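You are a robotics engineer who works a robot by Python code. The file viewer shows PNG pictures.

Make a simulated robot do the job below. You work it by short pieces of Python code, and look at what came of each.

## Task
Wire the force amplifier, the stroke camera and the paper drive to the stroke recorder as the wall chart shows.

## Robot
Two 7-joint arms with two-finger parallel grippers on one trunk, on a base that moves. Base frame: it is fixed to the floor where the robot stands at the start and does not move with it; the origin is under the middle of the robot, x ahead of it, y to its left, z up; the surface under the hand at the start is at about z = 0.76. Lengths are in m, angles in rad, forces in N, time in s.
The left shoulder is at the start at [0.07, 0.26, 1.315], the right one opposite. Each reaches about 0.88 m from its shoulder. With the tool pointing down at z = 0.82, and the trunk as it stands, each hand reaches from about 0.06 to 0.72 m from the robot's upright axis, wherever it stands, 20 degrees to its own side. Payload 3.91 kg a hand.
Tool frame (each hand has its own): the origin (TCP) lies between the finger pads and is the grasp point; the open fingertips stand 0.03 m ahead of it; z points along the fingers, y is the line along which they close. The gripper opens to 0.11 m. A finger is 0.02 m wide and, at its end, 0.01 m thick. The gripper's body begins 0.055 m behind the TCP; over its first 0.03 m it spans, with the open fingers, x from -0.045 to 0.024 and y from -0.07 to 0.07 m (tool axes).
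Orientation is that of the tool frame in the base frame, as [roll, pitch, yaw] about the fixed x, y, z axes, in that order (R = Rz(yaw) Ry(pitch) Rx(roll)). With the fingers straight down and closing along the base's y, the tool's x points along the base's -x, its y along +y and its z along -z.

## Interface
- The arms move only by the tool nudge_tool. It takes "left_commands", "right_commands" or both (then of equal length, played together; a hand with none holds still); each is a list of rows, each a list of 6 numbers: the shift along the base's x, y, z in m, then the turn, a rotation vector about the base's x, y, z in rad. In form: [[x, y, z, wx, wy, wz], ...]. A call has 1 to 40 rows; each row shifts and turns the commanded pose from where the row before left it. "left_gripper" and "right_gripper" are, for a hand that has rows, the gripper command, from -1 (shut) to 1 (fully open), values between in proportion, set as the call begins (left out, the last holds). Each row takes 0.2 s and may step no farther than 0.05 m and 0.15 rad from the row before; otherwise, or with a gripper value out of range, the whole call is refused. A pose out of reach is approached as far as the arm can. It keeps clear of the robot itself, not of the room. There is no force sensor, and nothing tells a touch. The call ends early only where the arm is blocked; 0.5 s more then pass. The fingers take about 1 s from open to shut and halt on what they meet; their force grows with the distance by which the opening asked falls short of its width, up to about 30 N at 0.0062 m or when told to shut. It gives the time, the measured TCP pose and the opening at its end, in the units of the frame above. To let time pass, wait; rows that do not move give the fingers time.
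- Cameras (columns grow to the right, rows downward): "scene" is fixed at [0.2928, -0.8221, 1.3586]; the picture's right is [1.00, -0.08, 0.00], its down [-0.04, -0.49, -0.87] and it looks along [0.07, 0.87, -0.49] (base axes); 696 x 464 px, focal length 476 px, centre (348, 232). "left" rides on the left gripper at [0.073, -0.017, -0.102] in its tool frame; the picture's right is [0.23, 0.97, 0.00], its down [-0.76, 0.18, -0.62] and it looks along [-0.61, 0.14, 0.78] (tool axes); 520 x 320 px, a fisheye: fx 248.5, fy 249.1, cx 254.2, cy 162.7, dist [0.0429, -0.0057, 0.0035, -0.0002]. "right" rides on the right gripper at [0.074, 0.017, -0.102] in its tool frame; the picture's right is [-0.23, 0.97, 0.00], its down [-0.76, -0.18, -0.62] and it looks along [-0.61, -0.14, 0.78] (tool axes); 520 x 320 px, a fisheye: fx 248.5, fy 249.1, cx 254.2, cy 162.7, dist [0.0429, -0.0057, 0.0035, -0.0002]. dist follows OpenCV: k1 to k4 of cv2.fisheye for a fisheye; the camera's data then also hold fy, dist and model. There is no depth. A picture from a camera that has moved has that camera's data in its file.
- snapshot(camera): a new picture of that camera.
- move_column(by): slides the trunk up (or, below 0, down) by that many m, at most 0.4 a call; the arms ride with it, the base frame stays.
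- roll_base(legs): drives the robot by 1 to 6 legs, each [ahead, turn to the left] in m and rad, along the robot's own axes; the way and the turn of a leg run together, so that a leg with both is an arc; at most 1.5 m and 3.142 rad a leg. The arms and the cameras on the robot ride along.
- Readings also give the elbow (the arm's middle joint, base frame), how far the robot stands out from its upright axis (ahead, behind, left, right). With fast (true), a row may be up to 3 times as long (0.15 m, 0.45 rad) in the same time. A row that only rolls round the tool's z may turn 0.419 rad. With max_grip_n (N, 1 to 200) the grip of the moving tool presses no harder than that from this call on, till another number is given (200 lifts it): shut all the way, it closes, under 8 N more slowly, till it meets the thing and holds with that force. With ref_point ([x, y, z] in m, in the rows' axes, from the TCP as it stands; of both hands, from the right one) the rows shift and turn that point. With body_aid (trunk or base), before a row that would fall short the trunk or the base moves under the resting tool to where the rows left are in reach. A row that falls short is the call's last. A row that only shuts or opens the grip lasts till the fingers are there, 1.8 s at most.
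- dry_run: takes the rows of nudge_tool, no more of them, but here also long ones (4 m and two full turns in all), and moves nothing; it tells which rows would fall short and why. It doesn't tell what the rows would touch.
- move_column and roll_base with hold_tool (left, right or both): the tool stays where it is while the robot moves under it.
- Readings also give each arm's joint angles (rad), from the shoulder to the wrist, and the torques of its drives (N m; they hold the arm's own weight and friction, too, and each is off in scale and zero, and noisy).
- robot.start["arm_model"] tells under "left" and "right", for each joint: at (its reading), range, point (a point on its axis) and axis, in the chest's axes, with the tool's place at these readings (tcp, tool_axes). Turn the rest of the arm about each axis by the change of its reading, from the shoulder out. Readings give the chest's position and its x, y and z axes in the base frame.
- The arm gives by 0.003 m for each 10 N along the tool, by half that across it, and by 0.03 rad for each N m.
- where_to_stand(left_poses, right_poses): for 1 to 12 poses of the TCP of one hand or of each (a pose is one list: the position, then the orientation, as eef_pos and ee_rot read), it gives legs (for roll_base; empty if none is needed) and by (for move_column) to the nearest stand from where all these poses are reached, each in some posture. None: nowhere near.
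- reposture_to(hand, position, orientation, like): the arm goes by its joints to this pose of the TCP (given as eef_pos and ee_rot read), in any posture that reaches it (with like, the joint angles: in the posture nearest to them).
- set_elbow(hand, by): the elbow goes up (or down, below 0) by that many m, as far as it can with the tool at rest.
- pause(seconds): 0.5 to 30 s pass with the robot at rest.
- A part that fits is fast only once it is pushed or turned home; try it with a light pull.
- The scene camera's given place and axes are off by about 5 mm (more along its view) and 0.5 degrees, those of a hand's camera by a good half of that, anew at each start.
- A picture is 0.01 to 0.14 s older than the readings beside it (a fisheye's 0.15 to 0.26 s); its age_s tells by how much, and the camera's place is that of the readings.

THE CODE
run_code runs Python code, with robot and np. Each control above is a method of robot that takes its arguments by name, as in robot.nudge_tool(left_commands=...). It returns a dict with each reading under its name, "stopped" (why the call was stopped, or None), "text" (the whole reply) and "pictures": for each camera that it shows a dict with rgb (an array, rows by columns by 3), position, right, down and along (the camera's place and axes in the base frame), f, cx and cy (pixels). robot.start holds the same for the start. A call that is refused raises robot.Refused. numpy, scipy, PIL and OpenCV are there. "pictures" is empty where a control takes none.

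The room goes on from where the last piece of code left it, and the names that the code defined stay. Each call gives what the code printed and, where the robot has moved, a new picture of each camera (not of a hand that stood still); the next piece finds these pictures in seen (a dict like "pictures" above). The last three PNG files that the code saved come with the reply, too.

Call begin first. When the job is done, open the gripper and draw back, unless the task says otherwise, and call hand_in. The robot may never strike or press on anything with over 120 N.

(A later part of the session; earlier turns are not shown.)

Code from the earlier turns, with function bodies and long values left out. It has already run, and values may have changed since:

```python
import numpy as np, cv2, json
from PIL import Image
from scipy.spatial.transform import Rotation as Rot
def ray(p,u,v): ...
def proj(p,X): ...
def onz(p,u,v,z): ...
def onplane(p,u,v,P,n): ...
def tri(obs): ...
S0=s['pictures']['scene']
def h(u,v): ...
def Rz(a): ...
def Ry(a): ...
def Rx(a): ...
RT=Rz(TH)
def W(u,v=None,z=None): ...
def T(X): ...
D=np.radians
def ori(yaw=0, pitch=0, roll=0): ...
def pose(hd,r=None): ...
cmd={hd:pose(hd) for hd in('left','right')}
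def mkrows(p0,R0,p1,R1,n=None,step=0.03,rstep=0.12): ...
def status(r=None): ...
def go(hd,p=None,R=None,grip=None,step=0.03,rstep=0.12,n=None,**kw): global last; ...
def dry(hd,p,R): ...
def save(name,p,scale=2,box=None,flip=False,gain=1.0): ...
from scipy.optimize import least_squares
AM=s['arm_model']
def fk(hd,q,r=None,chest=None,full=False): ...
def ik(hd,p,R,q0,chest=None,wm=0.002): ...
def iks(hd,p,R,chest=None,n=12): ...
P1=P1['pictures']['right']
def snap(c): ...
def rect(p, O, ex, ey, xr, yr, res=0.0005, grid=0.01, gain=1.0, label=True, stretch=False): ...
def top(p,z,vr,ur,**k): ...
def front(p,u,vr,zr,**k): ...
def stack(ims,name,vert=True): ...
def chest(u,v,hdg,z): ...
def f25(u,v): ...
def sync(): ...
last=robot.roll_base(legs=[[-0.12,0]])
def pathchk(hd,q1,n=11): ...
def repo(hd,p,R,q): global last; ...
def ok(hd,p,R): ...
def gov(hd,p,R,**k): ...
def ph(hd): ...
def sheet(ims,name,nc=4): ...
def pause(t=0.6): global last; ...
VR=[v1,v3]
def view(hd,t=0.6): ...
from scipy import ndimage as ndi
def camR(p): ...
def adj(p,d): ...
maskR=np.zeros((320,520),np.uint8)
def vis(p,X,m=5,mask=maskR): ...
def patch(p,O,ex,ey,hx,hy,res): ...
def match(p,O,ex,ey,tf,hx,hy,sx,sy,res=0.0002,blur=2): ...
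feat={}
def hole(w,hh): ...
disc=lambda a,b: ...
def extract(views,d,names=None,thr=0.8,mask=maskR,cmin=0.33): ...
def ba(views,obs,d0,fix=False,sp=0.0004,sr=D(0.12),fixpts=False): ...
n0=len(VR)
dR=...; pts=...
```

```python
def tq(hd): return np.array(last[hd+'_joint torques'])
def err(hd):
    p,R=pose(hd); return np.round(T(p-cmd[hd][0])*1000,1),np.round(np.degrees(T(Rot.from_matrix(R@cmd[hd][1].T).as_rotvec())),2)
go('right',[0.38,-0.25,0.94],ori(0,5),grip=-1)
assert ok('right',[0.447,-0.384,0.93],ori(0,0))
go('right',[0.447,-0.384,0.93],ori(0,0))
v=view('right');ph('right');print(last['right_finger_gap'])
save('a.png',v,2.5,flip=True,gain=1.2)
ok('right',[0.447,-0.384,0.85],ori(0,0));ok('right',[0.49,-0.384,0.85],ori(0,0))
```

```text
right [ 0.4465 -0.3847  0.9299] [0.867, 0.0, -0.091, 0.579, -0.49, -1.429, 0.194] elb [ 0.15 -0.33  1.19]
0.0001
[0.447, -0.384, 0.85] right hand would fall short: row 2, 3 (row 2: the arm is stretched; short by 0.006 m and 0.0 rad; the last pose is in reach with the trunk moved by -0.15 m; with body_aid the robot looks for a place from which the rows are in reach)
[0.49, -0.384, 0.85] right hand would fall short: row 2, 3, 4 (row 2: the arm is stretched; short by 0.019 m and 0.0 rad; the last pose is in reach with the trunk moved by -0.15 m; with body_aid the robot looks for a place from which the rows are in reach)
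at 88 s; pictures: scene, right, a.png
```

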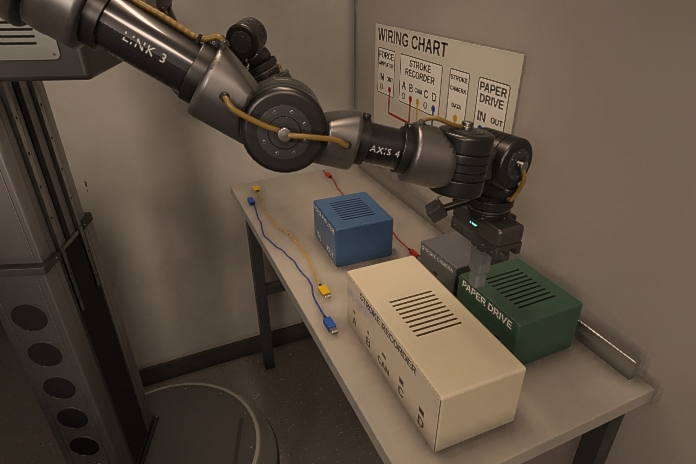

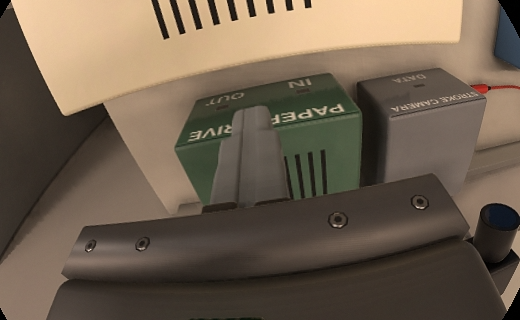

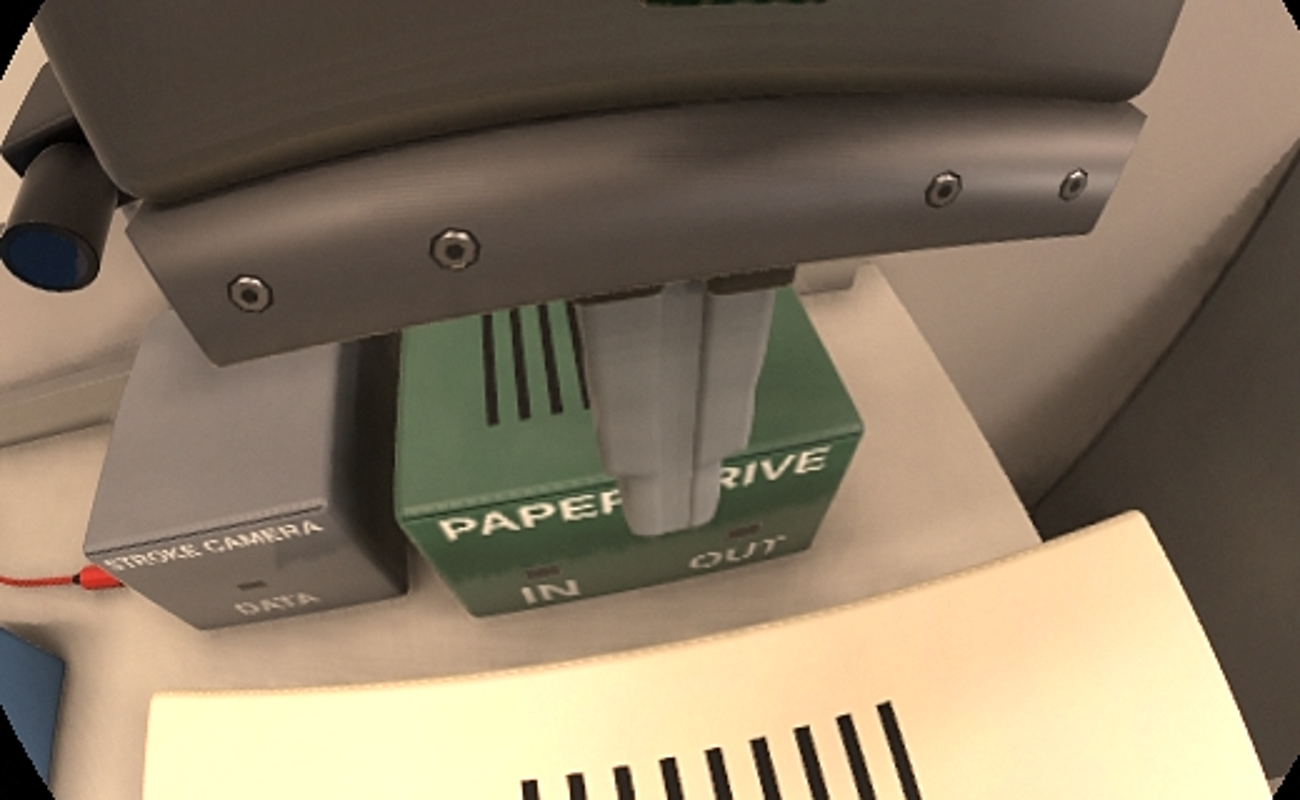

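```python
def column(by,hold):
    global last
    last=robot.move_column(by=by,hold_tool=hold) if hold else robot.move_column(by=by)
    sync()
    print(last['stopped'],last['chest position']);ph('left');ph('right')
column(-0.08,'right')
print(ok('right',[0.447,-0.384,0.85],ori(0,0)),ok('right',[0.49,-0.384,0.85],ori(0,0)),ok('right',[0.48,-0.344,0.825],ori(0,0)))
```

```text
None [-0.119, 0.0003, 1.3339]
left [0.319  0.1701 0.9712] [0.023, 0.651, -0.709, 2.506, 0.691, -1.819, 0.237] elb [0.15 0.45 1.02]
right [ 0.4466 -0.3845  0.9301] [0.853, -0.042, 0.094, 0.848, -0.674, -1.735, 0.286] elb [ 0.15 -0.32  1.11]
[0.49, -0.384, 0.85] right hand would fall short: row 4 (row 4: the arm is stretched; short by 0.021 m and 0.0 rad; the last pose is in reach with the trunk moved by -0.05 m; with body_aid the robot looks for a place from which the rows are in reach)
[0.48, -0.344, 0.825] right hand would fall short: row 4 (row 4: the arm is stretched; short by 0.018 m and 0.0 rad; the last pose is in reach with the trunk moved by -0.05 m; with body_aid the robot looks for a place from which the rows are in reach)
True False False
at 90 s; pictures: scene, left
```

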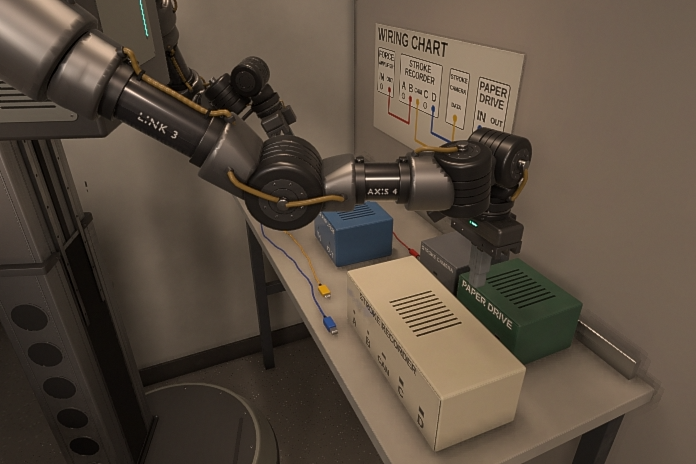

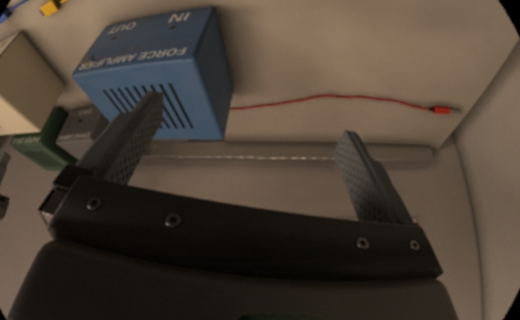

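```python
last=robot.roll_base(legs=[[0.08,0]],hold_tool='right');sync();print(last['stopped'],last['robot x, y, heading']);ph('left');ph('right')
print(ok('right',[0.447,-0.384,0.85],ori(0,0)),ok('right',[0.49,-0.384,0.85],ori(0,0)),ok('right',[0.49,-0.344,0.825],ori(0,0)))
v=view('right')
def locate(v,n,d=None,X=None):
    f=feat[n];return match(adj(v,dR if d is None else d),f['X'] if X is None else np.array(X),f['ex'],f['ey'],f['tf'],*f['h'],*f['s'])
for n in('vb0','vb4','vb8','IN','DATA'): print(n,feat[n]['X'],locate(v,n))
```

```text
None [-0.1088, 0.0039, 0.004]
left [0.3308 0.1668 0.9708] [0.024, 0.649, -0.709, 2.506, 0.695, -1.822, 0.232] elb [0.16 0.45 1.02]
right [ 0.4449 -0.3845  0.9309] [0.808, -0.061, 0.133, 0.937, -0.702, -1.789, 0.291] elb [ 0.16 -0.32  1.09]
[0.49, -0.384, 0.85] right hand would fall short: row 4 (row 4: the arm is stretched; short by 0.011 m and 0.0 rad; the last pose is in reach with the trunk moved by -0.05 m; with body_aid the robot looks for a place from which the rows are in reach)
[0.49, -0.344, 0.825] right hand would fall short: row 5 (row 5: the arm is stretched; short by 0.018 m and 0.0 rad; the last pose is in reach with the trunk moved by -0.05 m; with body_aid the robot looks for a place from which the rows are in reach)
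True False False
vb0 [ 0.3914 -0.3401  0.8726] (array([ 0.3917, -0.3402,  0.8726]), np.float32(0.9214906))
vb4 [ 0.39   -0.3841  0.8726] (array([ 0.3897, -0.3842,  0.8726]), np.float32(0.98412937))
vb8 [ 0.3887 -0.428   0.8726] (array([ 0.3883, -0.4282,  0.8726]), np.float32(0.9920251))
IN [ 0.4737 -0.3443  0.8053] (array([ 0.4737, -0.3446,  0.8047]), np.float32(0.7586381))
DATA [ 0.4868 -0.2174  0.8052] (array([ 0.4868, -0.2171,  0.8055]), np.float32(0.93379927))
at 92 s; pictures: scene, left
```

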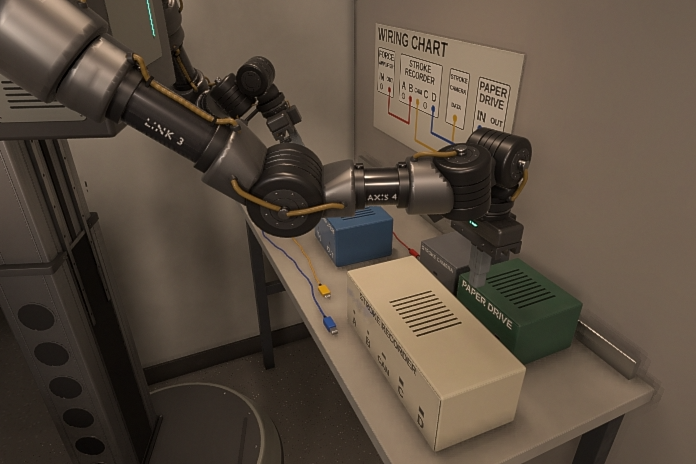

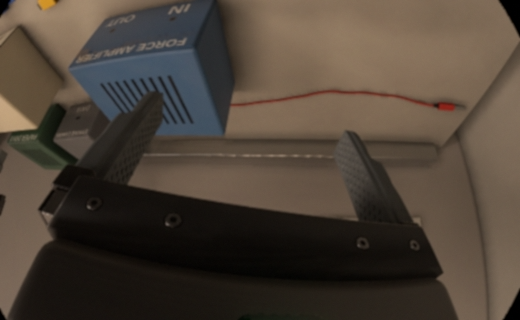

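```python
print(last['text'][:400])
last=robot.set_elbow(hand='right',by=0.2);print(last['text'][:300]);ph('right');print(err('right'))
```

```text
time_s: 91.9
left_eef_pos: [0.2543, 0.27, 0.9709]
left_ee_rot: [3.141, 0.437, -3.141]
left_finger_gap: 0.1099
left_joint angles: [0.024, 0.649, -0.709, 2.506, 0.695, -1.822, 0.232]
left_joint torques: [5.22, 5.75, 2.81, 6.34, 0.25, 0.46, -0.24]
left_elbow: [-0.0063, 0.472, 1.0209]
right_eef_pos: [0.552, -0.2093, 0.9278]
right_ee_rot: [-3.139, -0.002, -2.792]
right_finger_gap: 0.0001
right_joint an
time_s: 94.5
left_eef_pos: [0.2546, 0.2703, 0.9706]
left_ee_rot: [3.141, 0.437, 3.14]
left_finger_gap: 0.1099
left_joint angles: [0.026, 0.649, -0.709, 2.508, 0.693, -1.826, 0.234]
left_joint torques: [6.05, 6.76, 3.24, 6.37, 0.3, 0.48, -0.33]
left_elbow: [-0.0037, 0.4726, 1.0199]
right_eef_pos: [0.
right [ 0.4477 -0.3854  0.9276] [1.302, 0.099, -1.312, 0.396, -1.405, -0.314, 1.457] elb [ 0.22 -0.36  1.24]
(array([ 2.8, -0.9, -3.3]), array([ 0.11,  0.  , -0.06]))
at 95 s; pictures: scene
```

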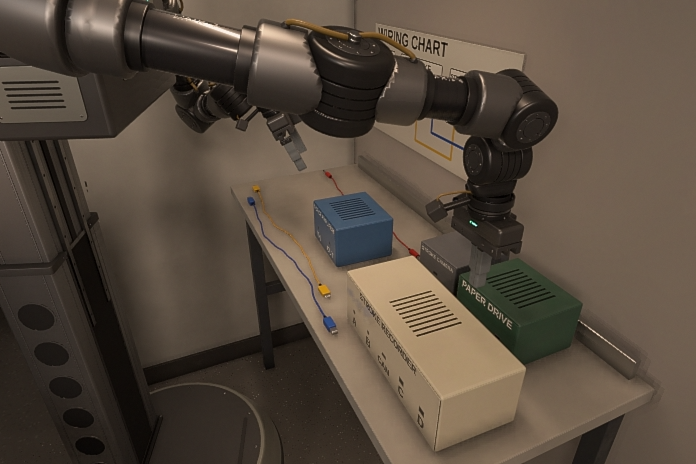

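```python
last=robot.roll_base(legs=[[0.07,0]],hold_tool='right');print(last['stopped'],last['robot x, y, heading']);pause(0.6);sync();ph('left');ph('right')
last=robot.set_elbow(hand='right',by=0.05);pause(0.6);sync();ph('right')
go('right',[0.447,-0.384,0.93],ori(0,0));ph('right')
print(ok('right',[0.447,-0.384,0.85],ori(0,0)),ok('right',[0.49,-0.384,0.85],ori(0,0)),ok('right',[0.49,-0.344,0.825],ori(0,0)))
```

```text
None [-0.04, 0.0009, -0.001]
left [0.3963 0.1417 0.9701] [0.024, 0.649, -0.709, 2.505, 0.695, -1.82, 0.232] elb [0.22 0.42 1.02]
right [ 0.4453 -0.3853  0.9284] [1.251, 0.36, -1.424, 1.141, -1.475, -0.284, 1.967] elb [ 0.23 -0.47  1.22]
right [ 0.4454 -0.3853  0.9283] [1.4, 0.356, -1.773, 1.218, -1.272, -0.061, 2.089] elb [ 0.24 -0.47  1.27]
right [ 0.4484 -0.3843  0.9303] [1.401, 0.353, -1.772, 1.218, -1.278, -0.061, 2.093] elb [ 0.24 -0.47  1.27]
True True True
at 99 s; pictures: scene, left
```

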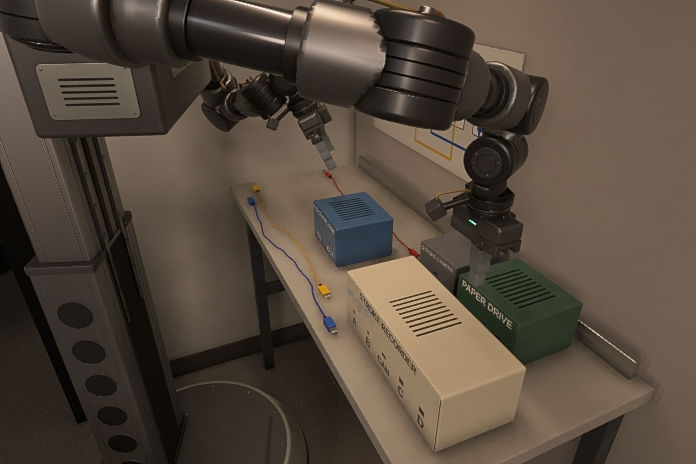

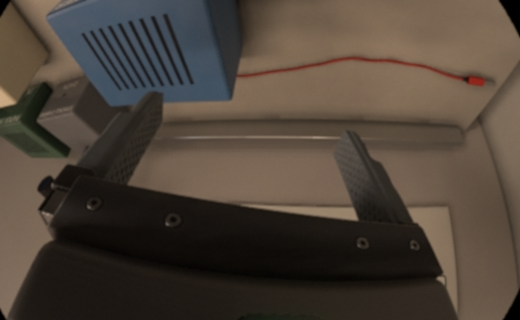

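```python
def sock_on_z(v,n,uguess,z=0.8053,d=None):
    d=dR if d is None else d
    X=feat[n]['X'].copy();X[0]=uguess
    Y,c=locate(v,n,d,X)
    if Y is None: return None,c
    p=adj(v,d);uv=proj(p,W(Y));return T(onz(p,*uv,z)),c
go('right',[0.447,-0.384,0.85],step=0.015)
for u in (0.458,0.462,0.465,0.468):
    go('right',[u,-0.384,0.85],step=0.003)
    v=view('right');print(u,err('right'),tq('right'),sock_on_z(v,'IN',0.4737))
save('a.png',v,2.5,flip=True,gain=1.2)
```

```text
0.458 (array([ 1.2, -1.7,  1.7]), array([-0.09,  0.11,  0.09])) [33.61  2.45  8.81  1.79 -0.11  0.24 -0.1 ] (array([ 0.4746, -0.3429,  0.8053]), np.float32(0.6169273))
0.462 (array([ 0. , -1.8,  1.5]), array([-0.09,  0.11,  0.09])) [33.83  3.68  8.56  1.96 -0.16  0.25 -0.05] (array([ 0.4737, -0.3445,  0.8053]), np.float32(0.6195468))
0.465 (array([-1.3, -0.8, -0.7]), array([-0.21,  0.23,  0.03])) [36.39  3.02  9.22  1.69  0.74 -0.38 -0.07] (array([ 0.4743, -0.3446,  0.8053]), np.float32(0.6414271))
0.468 (array([-4.2, -0.8, -0.7]), array([-0.21,  0.23,  0.03])) [39.86  2.21 10.74  0.84  2.17 -0.89 -0.1 ] (array([ 0.4745, -0.3448,  0.8053]), np.float32(0.62995565))
at 106 s; pictures: scene, right, a.png
```

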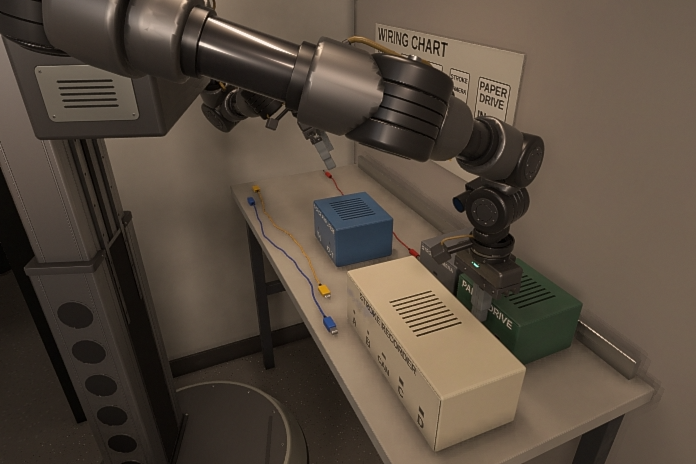

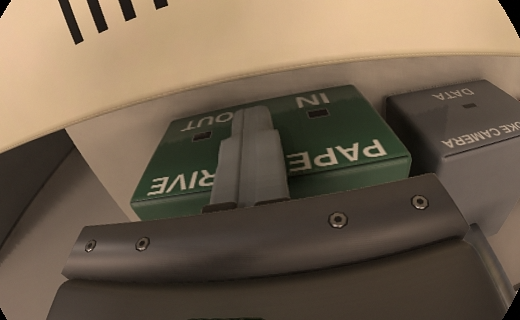

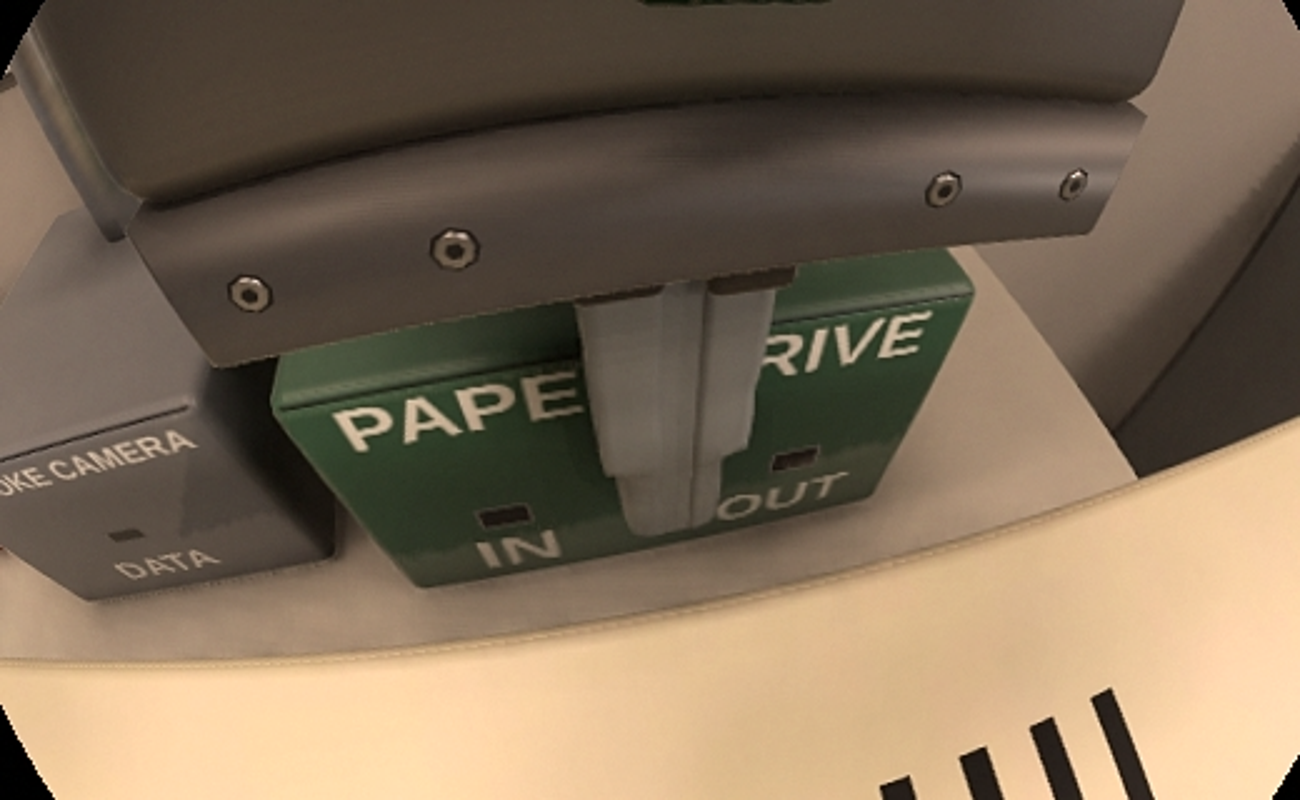

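```python
def jac(hd,off=0.02):
    q=np.array(last[hd+'_joint angles']);p,R=fk(hd,q);J=np.zeros((3,7));p=p+R[:,2]*off
    for i in range(7):
        q2=q.copy();q2[i]+=1e-5;p2,R2=fk(hd,q2);J[:,i]=(p2+R2[:,2]*off-p)/1e-5
    return J
SG=np.array([1.2,1.2,0.6,0.6,0.12,0.12,0.1])
def force(hd,t0):
    J=jac(hd);dt=tq(hd)-t0
    F=np.linalg.lstsq(J.T/SG[:,None],dt/SG,rcond=None)[0]
    return np.round(T(F),1)
t0=np.array([33.7,3.0,8.7,1.9,-0.13,0.25,-0.07])
print(force('right',t0))
for u in (0.470,0.472,0.474):
    go('right',[u,-0.384,0.85],step=0.003)
    v=view('right');F=force('right',t0);print(u,err('right'),F,tq('right'),sock_on_z(v,'IN',0.4737))
    if np.linalg.norm(F)>25:break
```

```text
[ 9.3 -2.   2.5]
0.47 (array([-6.2, -0.8, -0.7]), array([-0.21,  0.23,  0.03])) [14.2 -2.6  4.1] [42.79  1.49 12.14  0.29  3.41 -1.37 -0.07] (array([ 0.4745, -0.3447,  0.8053]), np.float32(0.63513136))
0.472 (array([-5.5, -1.2, -0.3]), array([-0.26,  0.34,  0.03])) [13.7 -2.   4.3] [42.58  0.36 12.13  0.36  3.35 -1.19 -0.1 ] (array([ 0.4775, -0.3446,  0.8053]), np.float32(0.60053974))
0.474 (array([-7.4, -1.1, -0.3]), array([-0.21,  0.34,  0.09])) [16.7 -1.9  5. ] [44.21 -0.13 13.01  0.02  4.18 -1.37 -0.08] (array([ 0.4767, -0.3459,  0.8053]), np.float32(0.55801))
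at 110 s; pictures: scene
```

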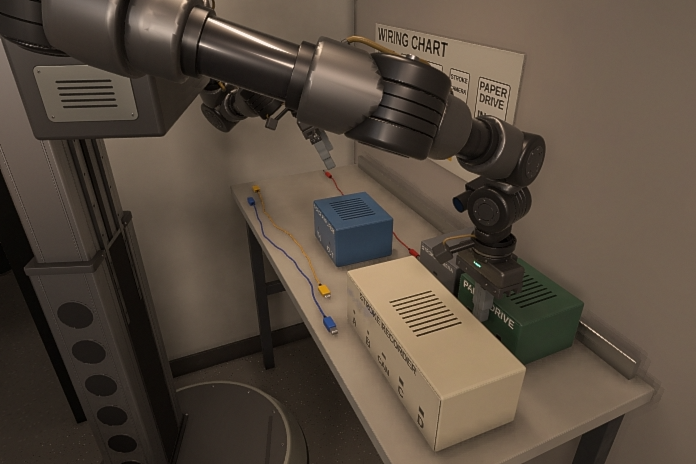

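```python
go('right',[0.458,-0.384,0.85],step=0.008)
go('right',[0.456,-0.384,0.832],ori(0,4),step=0.008)
v=view('right');t0=tq('right');print(err('right'),sock_on_z(v,'IN',0.476))
for u in (0.472,0.478,0.484,0.490,0.494):
    go('right',[u,-0.384,0.832],step=0.003)
    v=view('right');F=force('right',t0);uu=T(pose('right')[0])[0]+0.012;print(u,err('right'),F,sock_on_z(v,'IN',uu),sock_on_z(v,'OUT',uu))
    if np.linalg.norm(F)>28:break
save('a.png',v,2.5,flip=True,gain=1.2)
```

```text
(array([ 1.4, -0.2,  0.3]), array([-0.15, -0.01,  0.19])) (array([ 0.479 , -0.3462,  0.8053]), np.float32(0.5559345))
0.472 (array([-6. , -0.6,  0.1]), array([-0.21,  1.14,  0.08])) [12.8 -0.8  6.5] (array([ 0.476 , -0.3452,  0.8053]), np.float32(0.66240656)) (array([ 0.4761, -0.425 ,  0.8053]), np.float32(0.688767))
0.478 (array([-7.5, -1.8, -0.7]), array([-0.26,  1.31,  0.07])) [15.5 -1.3  6.8] (array([ 0.4818, -0.3458,  0.8053]), np.float32(0.64140815)) (array([ 0.4822, -0.4264,  0.8053]), np.float32(0.492607))
0.484 (array([-9.1, -1.3,  0.3]), array([-0.21,  1.48,  0.08])) [16.7 -1.7  7.2] (array([ 0.4865, -0.3464,  0.8053]), np.float32(0.59487027)) (array([ 0.4865, -0.4269,  0.8053]), np.float32(0.54535383))
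0.49 (array([-8.1, -0.7, -0.3]), array([-0.21,  1.48,  0.08])) [16.7 -1.7  6.8] (array([ 0.4919, -0.3442,  0.8053]), np.float32(0.6440641)) (array([ 0.4918, -0.4244,  0.8053]), np.float32(0.659437))
0.494 (array([-6.6,  0.1, -0.4]), array([-0.26,  1.31,  0.07])) [15.9 -1.1  5.5] (array([ 0.4979, -0.3455,  0.8053]), np.float32(0.6020722)) (array([ 0.4981, -0.4252,  0.8053]), np.float32(0.62969744))
at 120 s; pictures: scene, right, a.png
```

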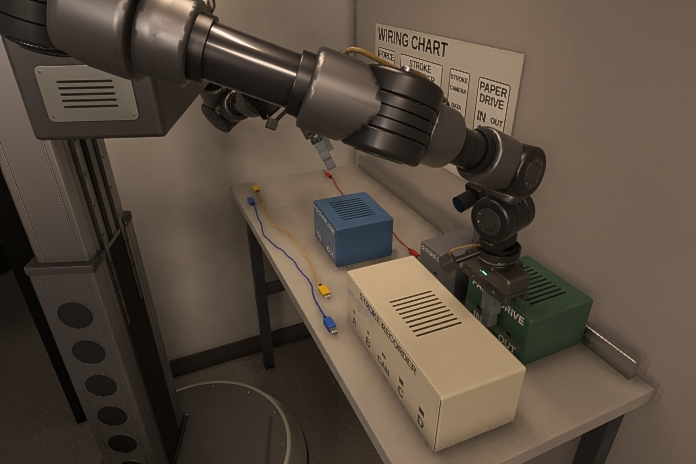

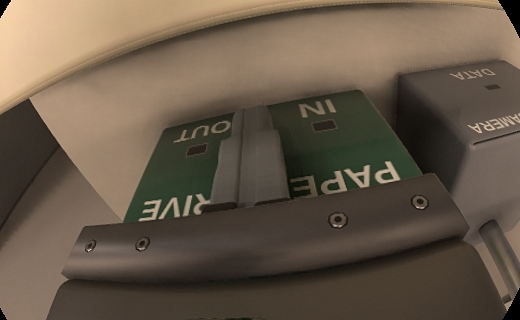

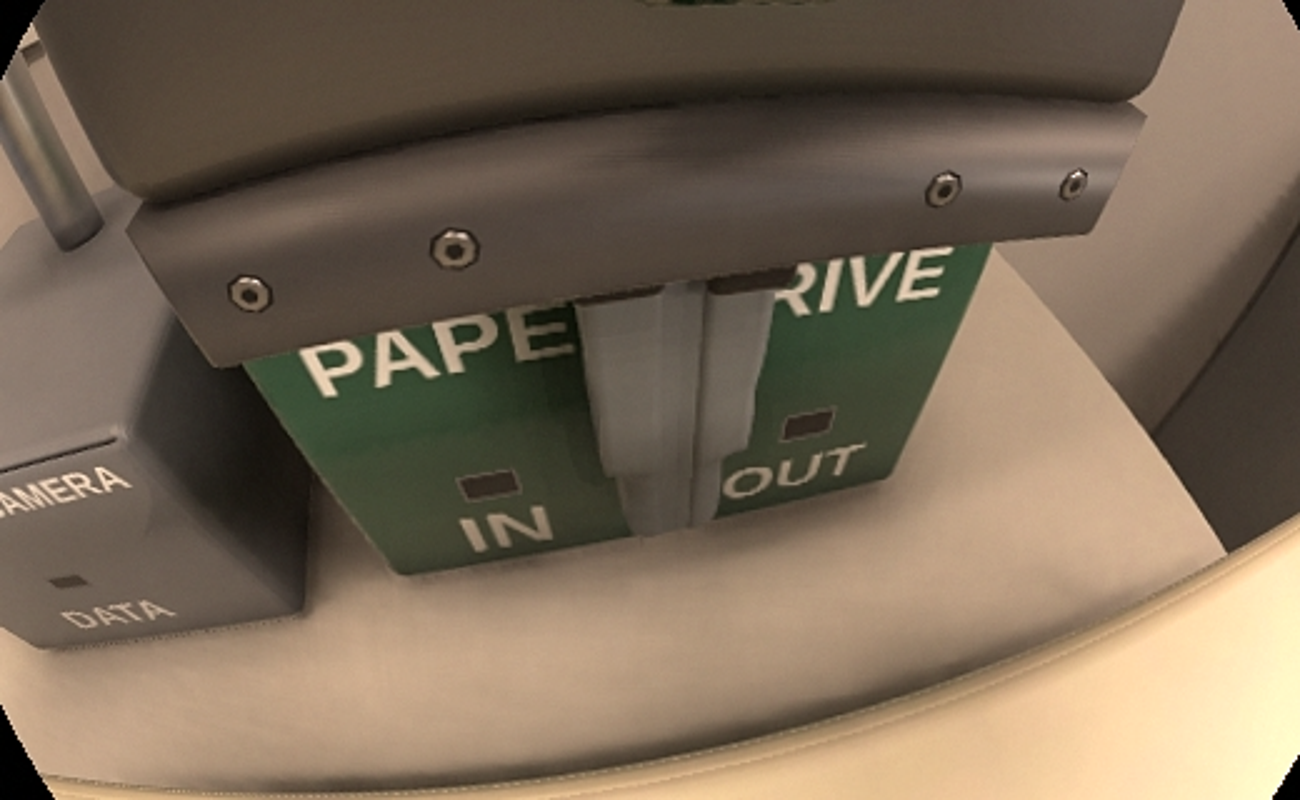

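```python
go('right',[0.465,-0.384,0.832],step=0.01)
v=view('right');print(sock_on_z(v,'IN',0.497),sock_on_z(v,'OUT',0.497))
go('right',[0.46,-0.384,0.93],ori(0,0),step=0.02)
feat['IN']['X']=np.array([0.497,-0.345,0.8053]);feat['OUT']['X']=np.array([0.497,-0.425,0.8053])
def manifold(hd,p,R,ch=None,q3s=np.arange(0.5,-2.3,-0.3),q0=None):
    rg=np.array(AM[hd]['range']);q=np.array(q0 if q0 is not None else [0.2,0,0.5,1.6,0,-1.6,0.5]);
    for q3 in q3s:
        def f(x):
            qq=np.insert(x,2,q3);pp,RR=fk(hd,qq,chest=ch)
            return np.r_[pp-W(p),0.3*Rot.from_matrix(RR@R.T).as_rotvec()]
        r=least_squares(f,np.delete(q,2),max_nfev=60);q=np.insert(r.x,2,q3)
        print('   ',np.round(q,2),'e%.3f'%np.linalg.norm(r.fun),'m%.2f'%np.min(np.minimum(q-rg[:,0],rg[:,1]-q)))
for zc in(1.335,1.42):
  for p in([0.275,-0.125,0.79],[0.275,-0.125,0.87]):
    print(zc,p);manifold('right',p,ori(-90),chest(-0.038,0.014,-20,zc))
```

```text
(array([ 0.497 , -0.3466,  0.8053]), np.float32(0.653253)) (array([ 0.4966, -0.4274,  0.8053]), np.float32(0.5443646))
1.335 [0.275, -0.125, 0.79]
    [ 0.15 -0.64  0.5   1.33 -2.1  -2.32  2.95] e0.000 m-0.63
    [ 0.09 -0.5   0.2   1.4  -1.89 -2.11  2.98] e0.000 m-0.42
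    [ 0.04 -0.33 -0.1   1.51 -1.51 -1.9   2.85] e0.000 m-0.05
    [ 0.01 -0.16 -0.4   1.64 -0.83 -1.77  2.44] e0.000 m0.24
    [ 0.03 -0.04 -0.7   1.69 -0.04 -1.74  1.96] e0.000 m0.27
    [ 0.14  0.01 -1.    1.65  0.74 -1.76  1.49] e0.000 m0.24
    [ 0.32  0.   -1.3   1.52  1.47 -1.88  1.05] e0.000 m-0.00
    [ 0.5  -0.01 -1.6   1.4   1.88 -2.1   0.9 ] e0.000 m-0.41
    [ 0.66 -0.04 -1.9   1.32  2.12 -2.34  0.93] e0.000 m-0.65
    [ 0.8  -0.1  -2.2   1.25  2.31 -2.57  1.04] e0.000 m-0.84
1.335 [0.275, -0.125, 0.87]
    [ 0.07 -0.82  0.5   1.74 -1.82 -2.34  2.5 ] e0.000 m-0.42
    [-0.02 -0.66  0.2   1.79 -1.52 -2.21  2.46] e0.000 m-0.26
    [-0.06 -0.46 -0.1   1.84 -1.1  -2.09  2.34] e0.000 m-0.09
    [-0.03 -0.25 -0.4   1.89 -0.58 -2.02  2.16] e0.000 m-0.01
    [ 0.06 -0.07 -0.7   1.9  -0.03 -1.99  1.95] e0.000 m0.01
    [ 0.21  0.05 -1.    1.89  0.5  -2.01  1.75] e0.000 m-0.01
    [ 0.4   0.11 -1.3   1.86  0.99 -2.07  1.57] e0.000 m-0.06
    [ 0.6   0.11 -1.6   1.8   1.42 -2.18  1.44] e0.000 m-0.17
    [ 0.8   0.06 -1.9   1.74  1.79 -2.32  1.37] e0.000 m-0.32
    [ 0.98 -0.04 -2.2   1.68  2.11 -2.5   1.38] e0.000 m-0.64
1.42 [0.275, -0.125, 0.79]
    [ 0.41 -0.41  0.5   0.34 -2.54 -2.69  3.71] e0.016 m-1.08
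    [ 0.41 -0.39  0.2   0.37 -2.6  -2.5   3.97] e0.019 m-1.13
    [ 0.43 -0.37 -0.1   0.36 -2.73 -2.36  4.31] e0.024 m-1.31
    [ 0.46 -0.37 -0.4   0.31 -2.96 -2.3   4.74] e0.028 m-1.74
    [ 0.47 -0.38 -0.7   0.28 -3.2  -2.3   5.19] e0.029 m-2.19
    [ 0.46 -0.37 -1.    0.31 -3.43 -2.34  5.61] e0.026 m-2.61
    [ 0.46 -0.34 -1.3   0.34 -3.61 -2.42  5.99] e0.021 m-2.99
    [ 0.47 -0.32 -1.6   0.35 -3.71 -2.58  6.3 ] e0.017 m-3.30
    [ 0.5  -0.31 -1.9   0.32 -3.75 -2.78  6.55] e0.016 m-3.55
    [ 0.54 -0.31 -2.2   0.28 -3.74 -2.99  6.78] e0.016 m-3.78
1.42 [0.275, -0.125, 0.87]
    [ 0.16 -0.63  0.5   1.29 -2.12 -2.32  2.98] e0.000 m-0.65
    [ 0.1  -0.49  0.2   1.36 -1.93 -2.11  3.03] e0.000 m-0.46
    [ 0.06 -0.33 -0.1   1.47 -1.57 -1.89  2.92] e0.000 m-0.11
    [ 0.01 -0.16 -0.4   1.62 -0.86 -1.75  2.48] e0.000 m0.24
    [ 0.03 -0.04 -0.7   1.67 -0.04 -1.72  1.96] e0.000 m0.28
    [ 0.14  0.01 -1.    1.63  0.77 -1.75  1.45] e0.000 m0.26
    [ 0.32 -0.01 -1.3   1.48  1.54 -1.88  0.97] e0.000 m-0.07
    [ 0.5  -0.02 -1.6   1.36  1.93 -2.11  0.85] e0.000 m-0.46
    [ 0.66 -0.05 -1.9   1.28  2.14 -2.35  0.9 ] e0.000 m-0.68
    [ 0.79 -0.11 -2.2   1.21  2.32 -2.58  1.01] e0.000 m-0.85
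at 124 s; pictures: scene, right
```

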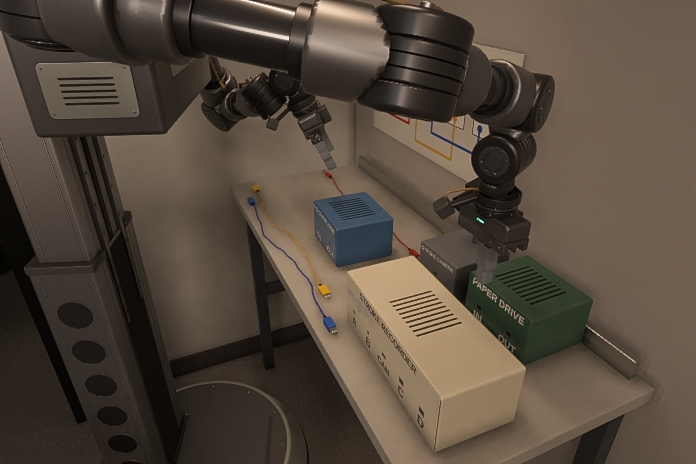

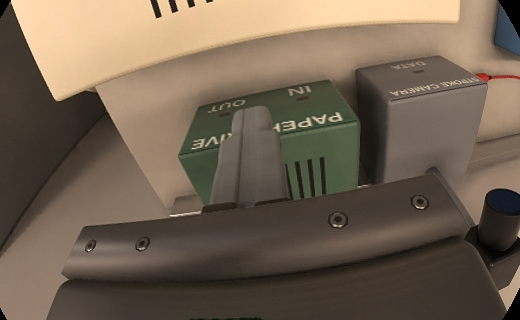

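```python
def elbow(hd,by):
    global last
    last=robot.set_elbow(hand=hd,by=by);pause(0.6);sync();ph(hd)
def column(by,hold):
    global last
    last=robot.move_column(by=by,hold_tool=hold) if hold else robot.move_column(by=by)
    pause(0.6);sync()
    print(last['stopped'],last['chest position']);ph('left');ph('right')
column(0.06,'right')
go('right',[0.45,-0.36,0.92],ori(-25,5))
elbow('right',-0.25)
print(ok('right',[0.38,-0.18,0.92],ori(-70,8)))
```

```text
None [-0.0376, 0.0004, 1.3919]
left [0.3972 0.1417 1.0302] [0.028, 0.649, -0.707, 2.51, 0.691, -1.829, 0.236] elb [0.23 0.42 1.08]
right [ 0.4605 -0.3831  0.9298] [1.323, 0.267, -1.843, 1.004, -1.155, -0.028, 1.986] elb [ 0.25 -0.45  1.29]
right [ 0.4503 -0.3589  0.9209] [0.969, 0.278, -1.035, 1.035, -1.443, -0.712, 2.185] elb [ 0.21 -0.44  1.2 ]
[0.38, -0.18, 0.92] right hand would fall short: row 4, 5, 6, 7 (row 4: joint 5, 7 at its end (1 is at the shoulder); short by 0.02 m and 0.087 rad; another posture of the arm reaches the last pose; with body_aid the robot looks for a place from which the rows are in reach)
False
at 130 s; pictures: scene, right, left
```

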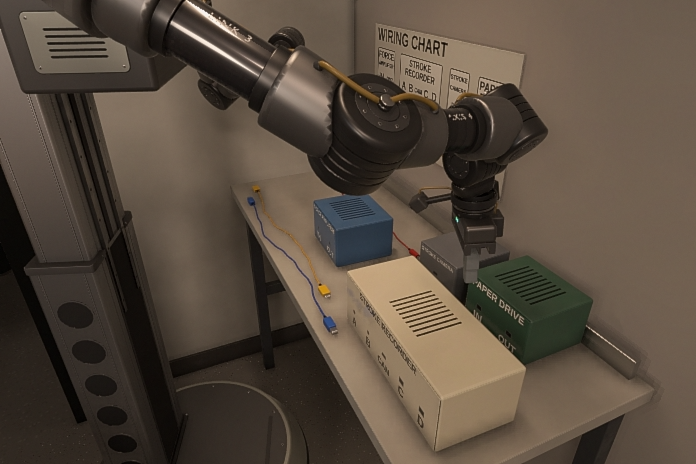

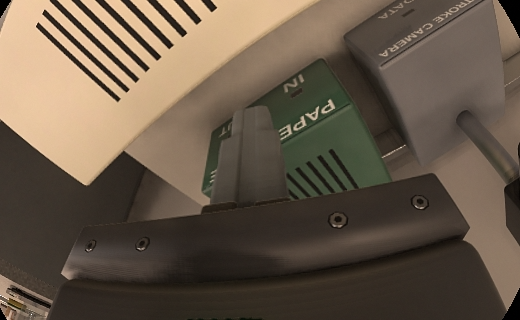

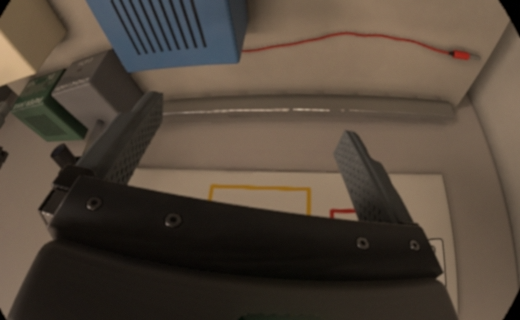

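```python
go('right',[0.40,-0.37,0.99],ori(-25,20));ph('right')
pt=[0.38,-0.33,0.99];Rt=ori(-40,20)
q,e,m=ik('right',W(pt),Rt,np.array([0.3,0,-0.3,1.6,0,-1.7,0.5]));print(q,e,m);pathchk('right',q)
```

```text
right [ 0.4008 -0.3705  0.9907] [1.086, 0.539, -1.328, 1.737, -1.466, -0.74, 2.731] elb [ 0.17 -0.52  1.24]
[ 0.3336  0.215  -0.6126  1.9098  0.2851 -1.8683  0.6699] 1.9772112265012072e-05 0.13886970667917198
  tcp [ 0.4  -0.37  0.99] elb [ 0.17 -0.52  1.24] wr [ 0.34 -0.34  1.17] z [ 0.32 -0.14 -0.94]
  tcp [ 0.43 -0.33  1.  ] elb [ 0.17 -0.51  1.22] wr [ 0.34 -0.32  1.16] z [ 0.46 -0.07 -0.88]
  tcp [ 0.46 -0.3   1.01] elb [ 0.16 -0.49  1.19] wr [ 0.35 -0.29  1.16] z [ 0.58 -0.04 -0.81]
  tcp [ 0.48 -0.28  1.02] elb [ 0.15 -0.48  1.17] wr [ 0.35 -0.27  1.16] z [ 0.67 -0.05 -0.74]
  tcp [ 0.49 -0.27  1.04] elb [ 0.15 -0.46  1.15] wr [ 0.35 -0.26  1.17] z [ 0.72 -0.09 -0.68]
  tcp [ 0.49 -0.28  1.05] elb [ 0.13 -0.45  1.13] wr [ 0.35 -0.25  1.17] z [ 0.73 -0.16 -0.66]
  tcp [ 0.49 -0.29  1.05] elb [ 0.12 -0.43  1.11] wr [ 0.35 -0.25  1.18] z [ 0.7  -0.23 -0.67]
  tcp [ 0.47 -0.3   1.04] elb [ 0.11 -0.42  1.09] wr [ 0.35 -0.25  1.18] z [ 0.63 -0.29 -0.72]
  tcp [ 0.45 -0.32  1.03] elb [ 0.09 -0.4   1.08] wr [ 0.35 -0.26  1.18] z [ 0.53 -0.32 -0.79]
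  tcp [ 0.42 -0.33  1.01] elb [ 0.08 -0.38  1.06] wr [ 0.34 -0.27  1.18] z [ 0.4  -0.3  -0.87]
  tcp [ 0.38 -0.33  0.99] elb [ 0.06 -0.37  1.05] wr [ 0.33 -0.29  1.17] z [ 0.26 -0.22 -0.94]
at 131 s; pictures: scene, right
```

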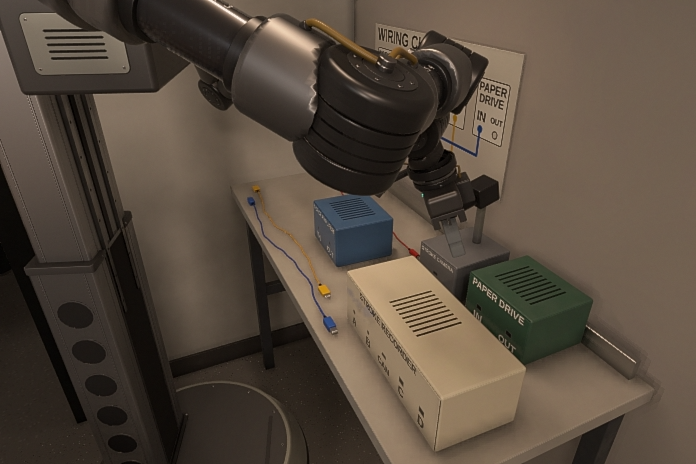

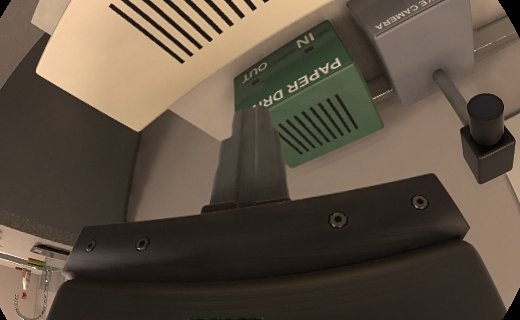

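```python
va=view('right');save('a.png',va,6,box=(420,60,520,200),gain=2.5)
go('right',[0.38,-0.45,0.99],ori(-25,20));ph('right')
vb=view('right');save('b.png',vb,6,box=(420,60,520,200),gain=2.5)
pt=[0.36,-0.43,0.99];Rt=ori(-45,20)
q,e,m=ik('right',W(pt),Rt,np.array([0.3,0,-0.3,1.6,0,-1.7,0.5]));print(q,e,m);pathchk('right',q)
```

```text
right [ 0.38   -0.4519  0.9892] [1.145, 0.742, -1.435, 1.738, -1.246, -0.625, 2.515] elb [ 0.12 -0.57  1.28]
[ 0.2709  0.2439 -0.3324  1.8947  0.3076 -1.8294  0.4589] 1.7700144095639507e-05 0.17771414342882652
  tcp [ 0.38 -0.45  0.99] elb [ 0.12 -0.57  1.27] wr [ 0.32 -0.43  1.17] z [ 0.31 -0.14 -0.94]
  tcp [ 0.42 -0.41  1.  ] elb [ 0.12 -0.56  1.25] wr [ 0.33 -0.39  1.17] z [ 0.48 -0.1  -0.87]
  tcp [ 0.46 -0.38  1.02] elb [ 0.12 -0.54  1.22] wr [ 0.34 -0.36  1.17] z [ 0.62 -0.08 -0.78]
  tcp [ 0.49 -0.36  1.04] elb [ 0.12 -0.52  1.19] wr [ 0.35 -0.34  1.17] z [ 0.71 -0.1  -0.7 ]
  tcp [ 0.5  -0.35  1.06] elb [ 0.12 -0.51  1.17] wr [ 0.36 -0.33  1.18] z [ 0.76 -0.15 -0.63]
  tcp [ 0.51 -0.36  1.07] elb [ 0.11 -0.49  1.14] wr [ 0.36 -0.32  1.19] z [ 0.76 -0.23 -0.6 ]
  tcp [ 0.5  -0.38  1.08] elb [ 0.1  -0.47  1.12] wr [ 0.36 -0.32  1.19] z [ 0.72 -0.32 -0.62]
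  tcp [ 0.48 -0.4   1.07] elb [ 0.09 -0.45  1.1 ] wr [ 0.36 -0.33  1.19] z [ 0.63 -0.37 -0.68]
  tcp [ 0.45 -0.42  1.05] elb [ 0.07 -0.42  1.08] wr [ 0.35 -0.34  1.19] z [ 0.52 -0.39 -0.76]
  tcp [ 0.41 -0.43  1.02] elb [ 0.05 -0.4   1.06] wr [ 0.33 -0.36  1.18] z [ 0.38 -0.35 -0.86]
  tcp [ 0.36 -0.43  0.99] elb [ 0.03 -0.38  1.04] wr [ 0.31 -0.38  1.17] z [ 0.24 -0.24 -0.94]
at 133 s; pictures: scene, right, a.png, b.png
```

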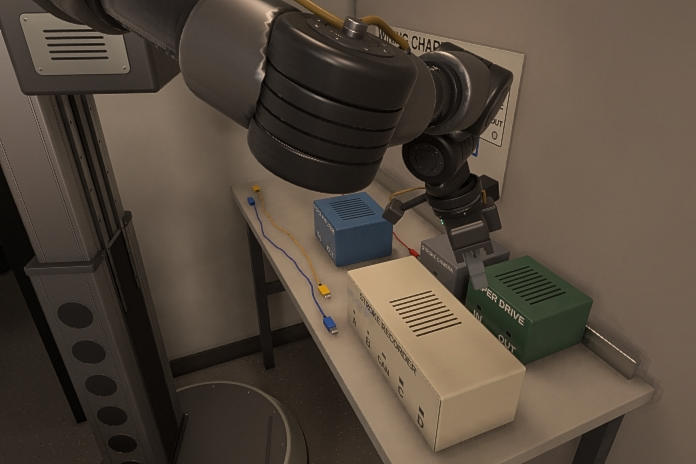

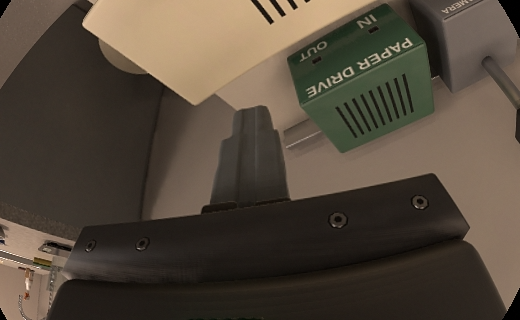

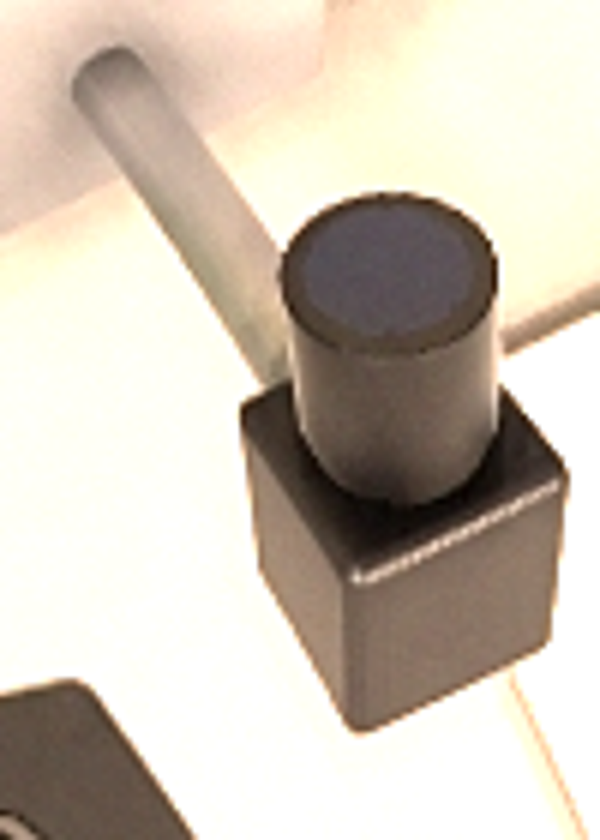

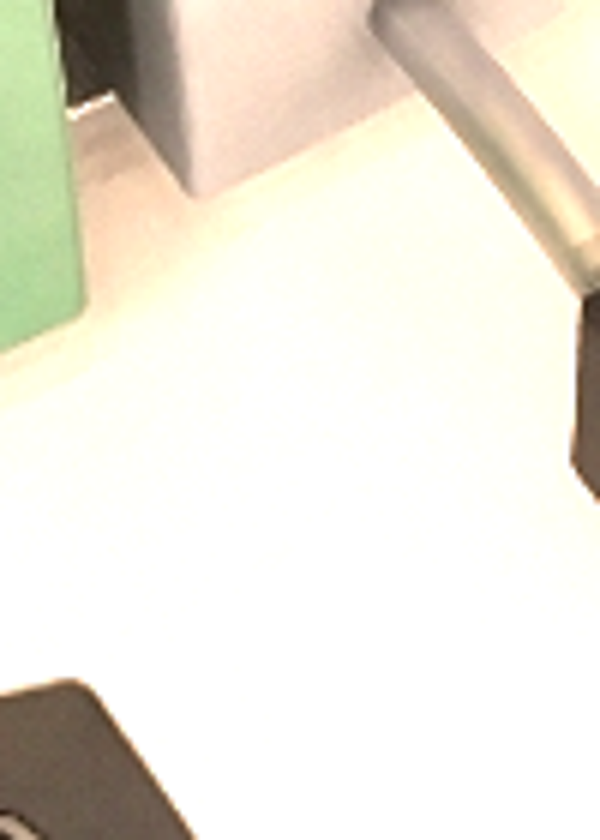

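```python
vl=[v for v in VR if abs(T(v['tp'])[0]-0.4465)<0.002 and abs(v['tp'][2]-0.93)<0.003][0]
X,e=tri([(adj(va,dR),420+388/6-.5,60+270/6-.5),(adj(vl,dR),*f25(50,255))]);print('lens',T(X),e)
repo('right',pt,Rt,q)
go('right',grip=1,n=3)
for p,R in (([0.36,-0.2,0.94],ori(-70,10)),([0.30,-0.14,0.88],ori(-90,8)),([0.272,-0.125,0.85],ori(-90,8))):
    v=gov('right',p,R);ph('right')
save('a.png',v,2.5,flip=True,gain=1.2)
```

```text
lens [ 0.529  -0.2124  0.9511] [array([0.3, 0.8]), array([-0.3, -1. ])]
left T [0.3967 0.1415 1.0297] ypr [-20.2  25.    0. ] gap 0.1099 err mm [-0.3 -0.2 -0.5] q [0.024, 0.649, -0.709, 2.505, 0.696, -1.82, 0.23] elb [0.2203 0.4253 1.0816]
right T [ 0.359  -0.4291  0.989 ] ypr [-45.2  20.3   0.1] gap 0.0001 err mm [-1.   0.9 -1. ] q [0.262, 0.243, -0.326, 1.901, 0.295, -1.82, 0.468] elb [ 0.0307 -0.3751  1.0474]
right [ 0.3602 -0.199   0.9399] [0.361, 0.059, -0.885, 1.73, 0.365, -1.967, 1.367] elb [ 0.08 -0.31  1.05]
right [ 0.3012 -0.1392  0.8802] [0.269, 0.045, -1.07, 1.674, 0.497, -1.895, 1.778] elb [ 0.05 -0.28  1.03]
right [ 0.272  -0.1251  0.8493] [0.213, 0.058, -1.127, 1.644, 0.511, -1.815, 1.824] elb [ 0.03 -0.28  1.03]
at 144 s; pictures: scene, right, a.png
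```

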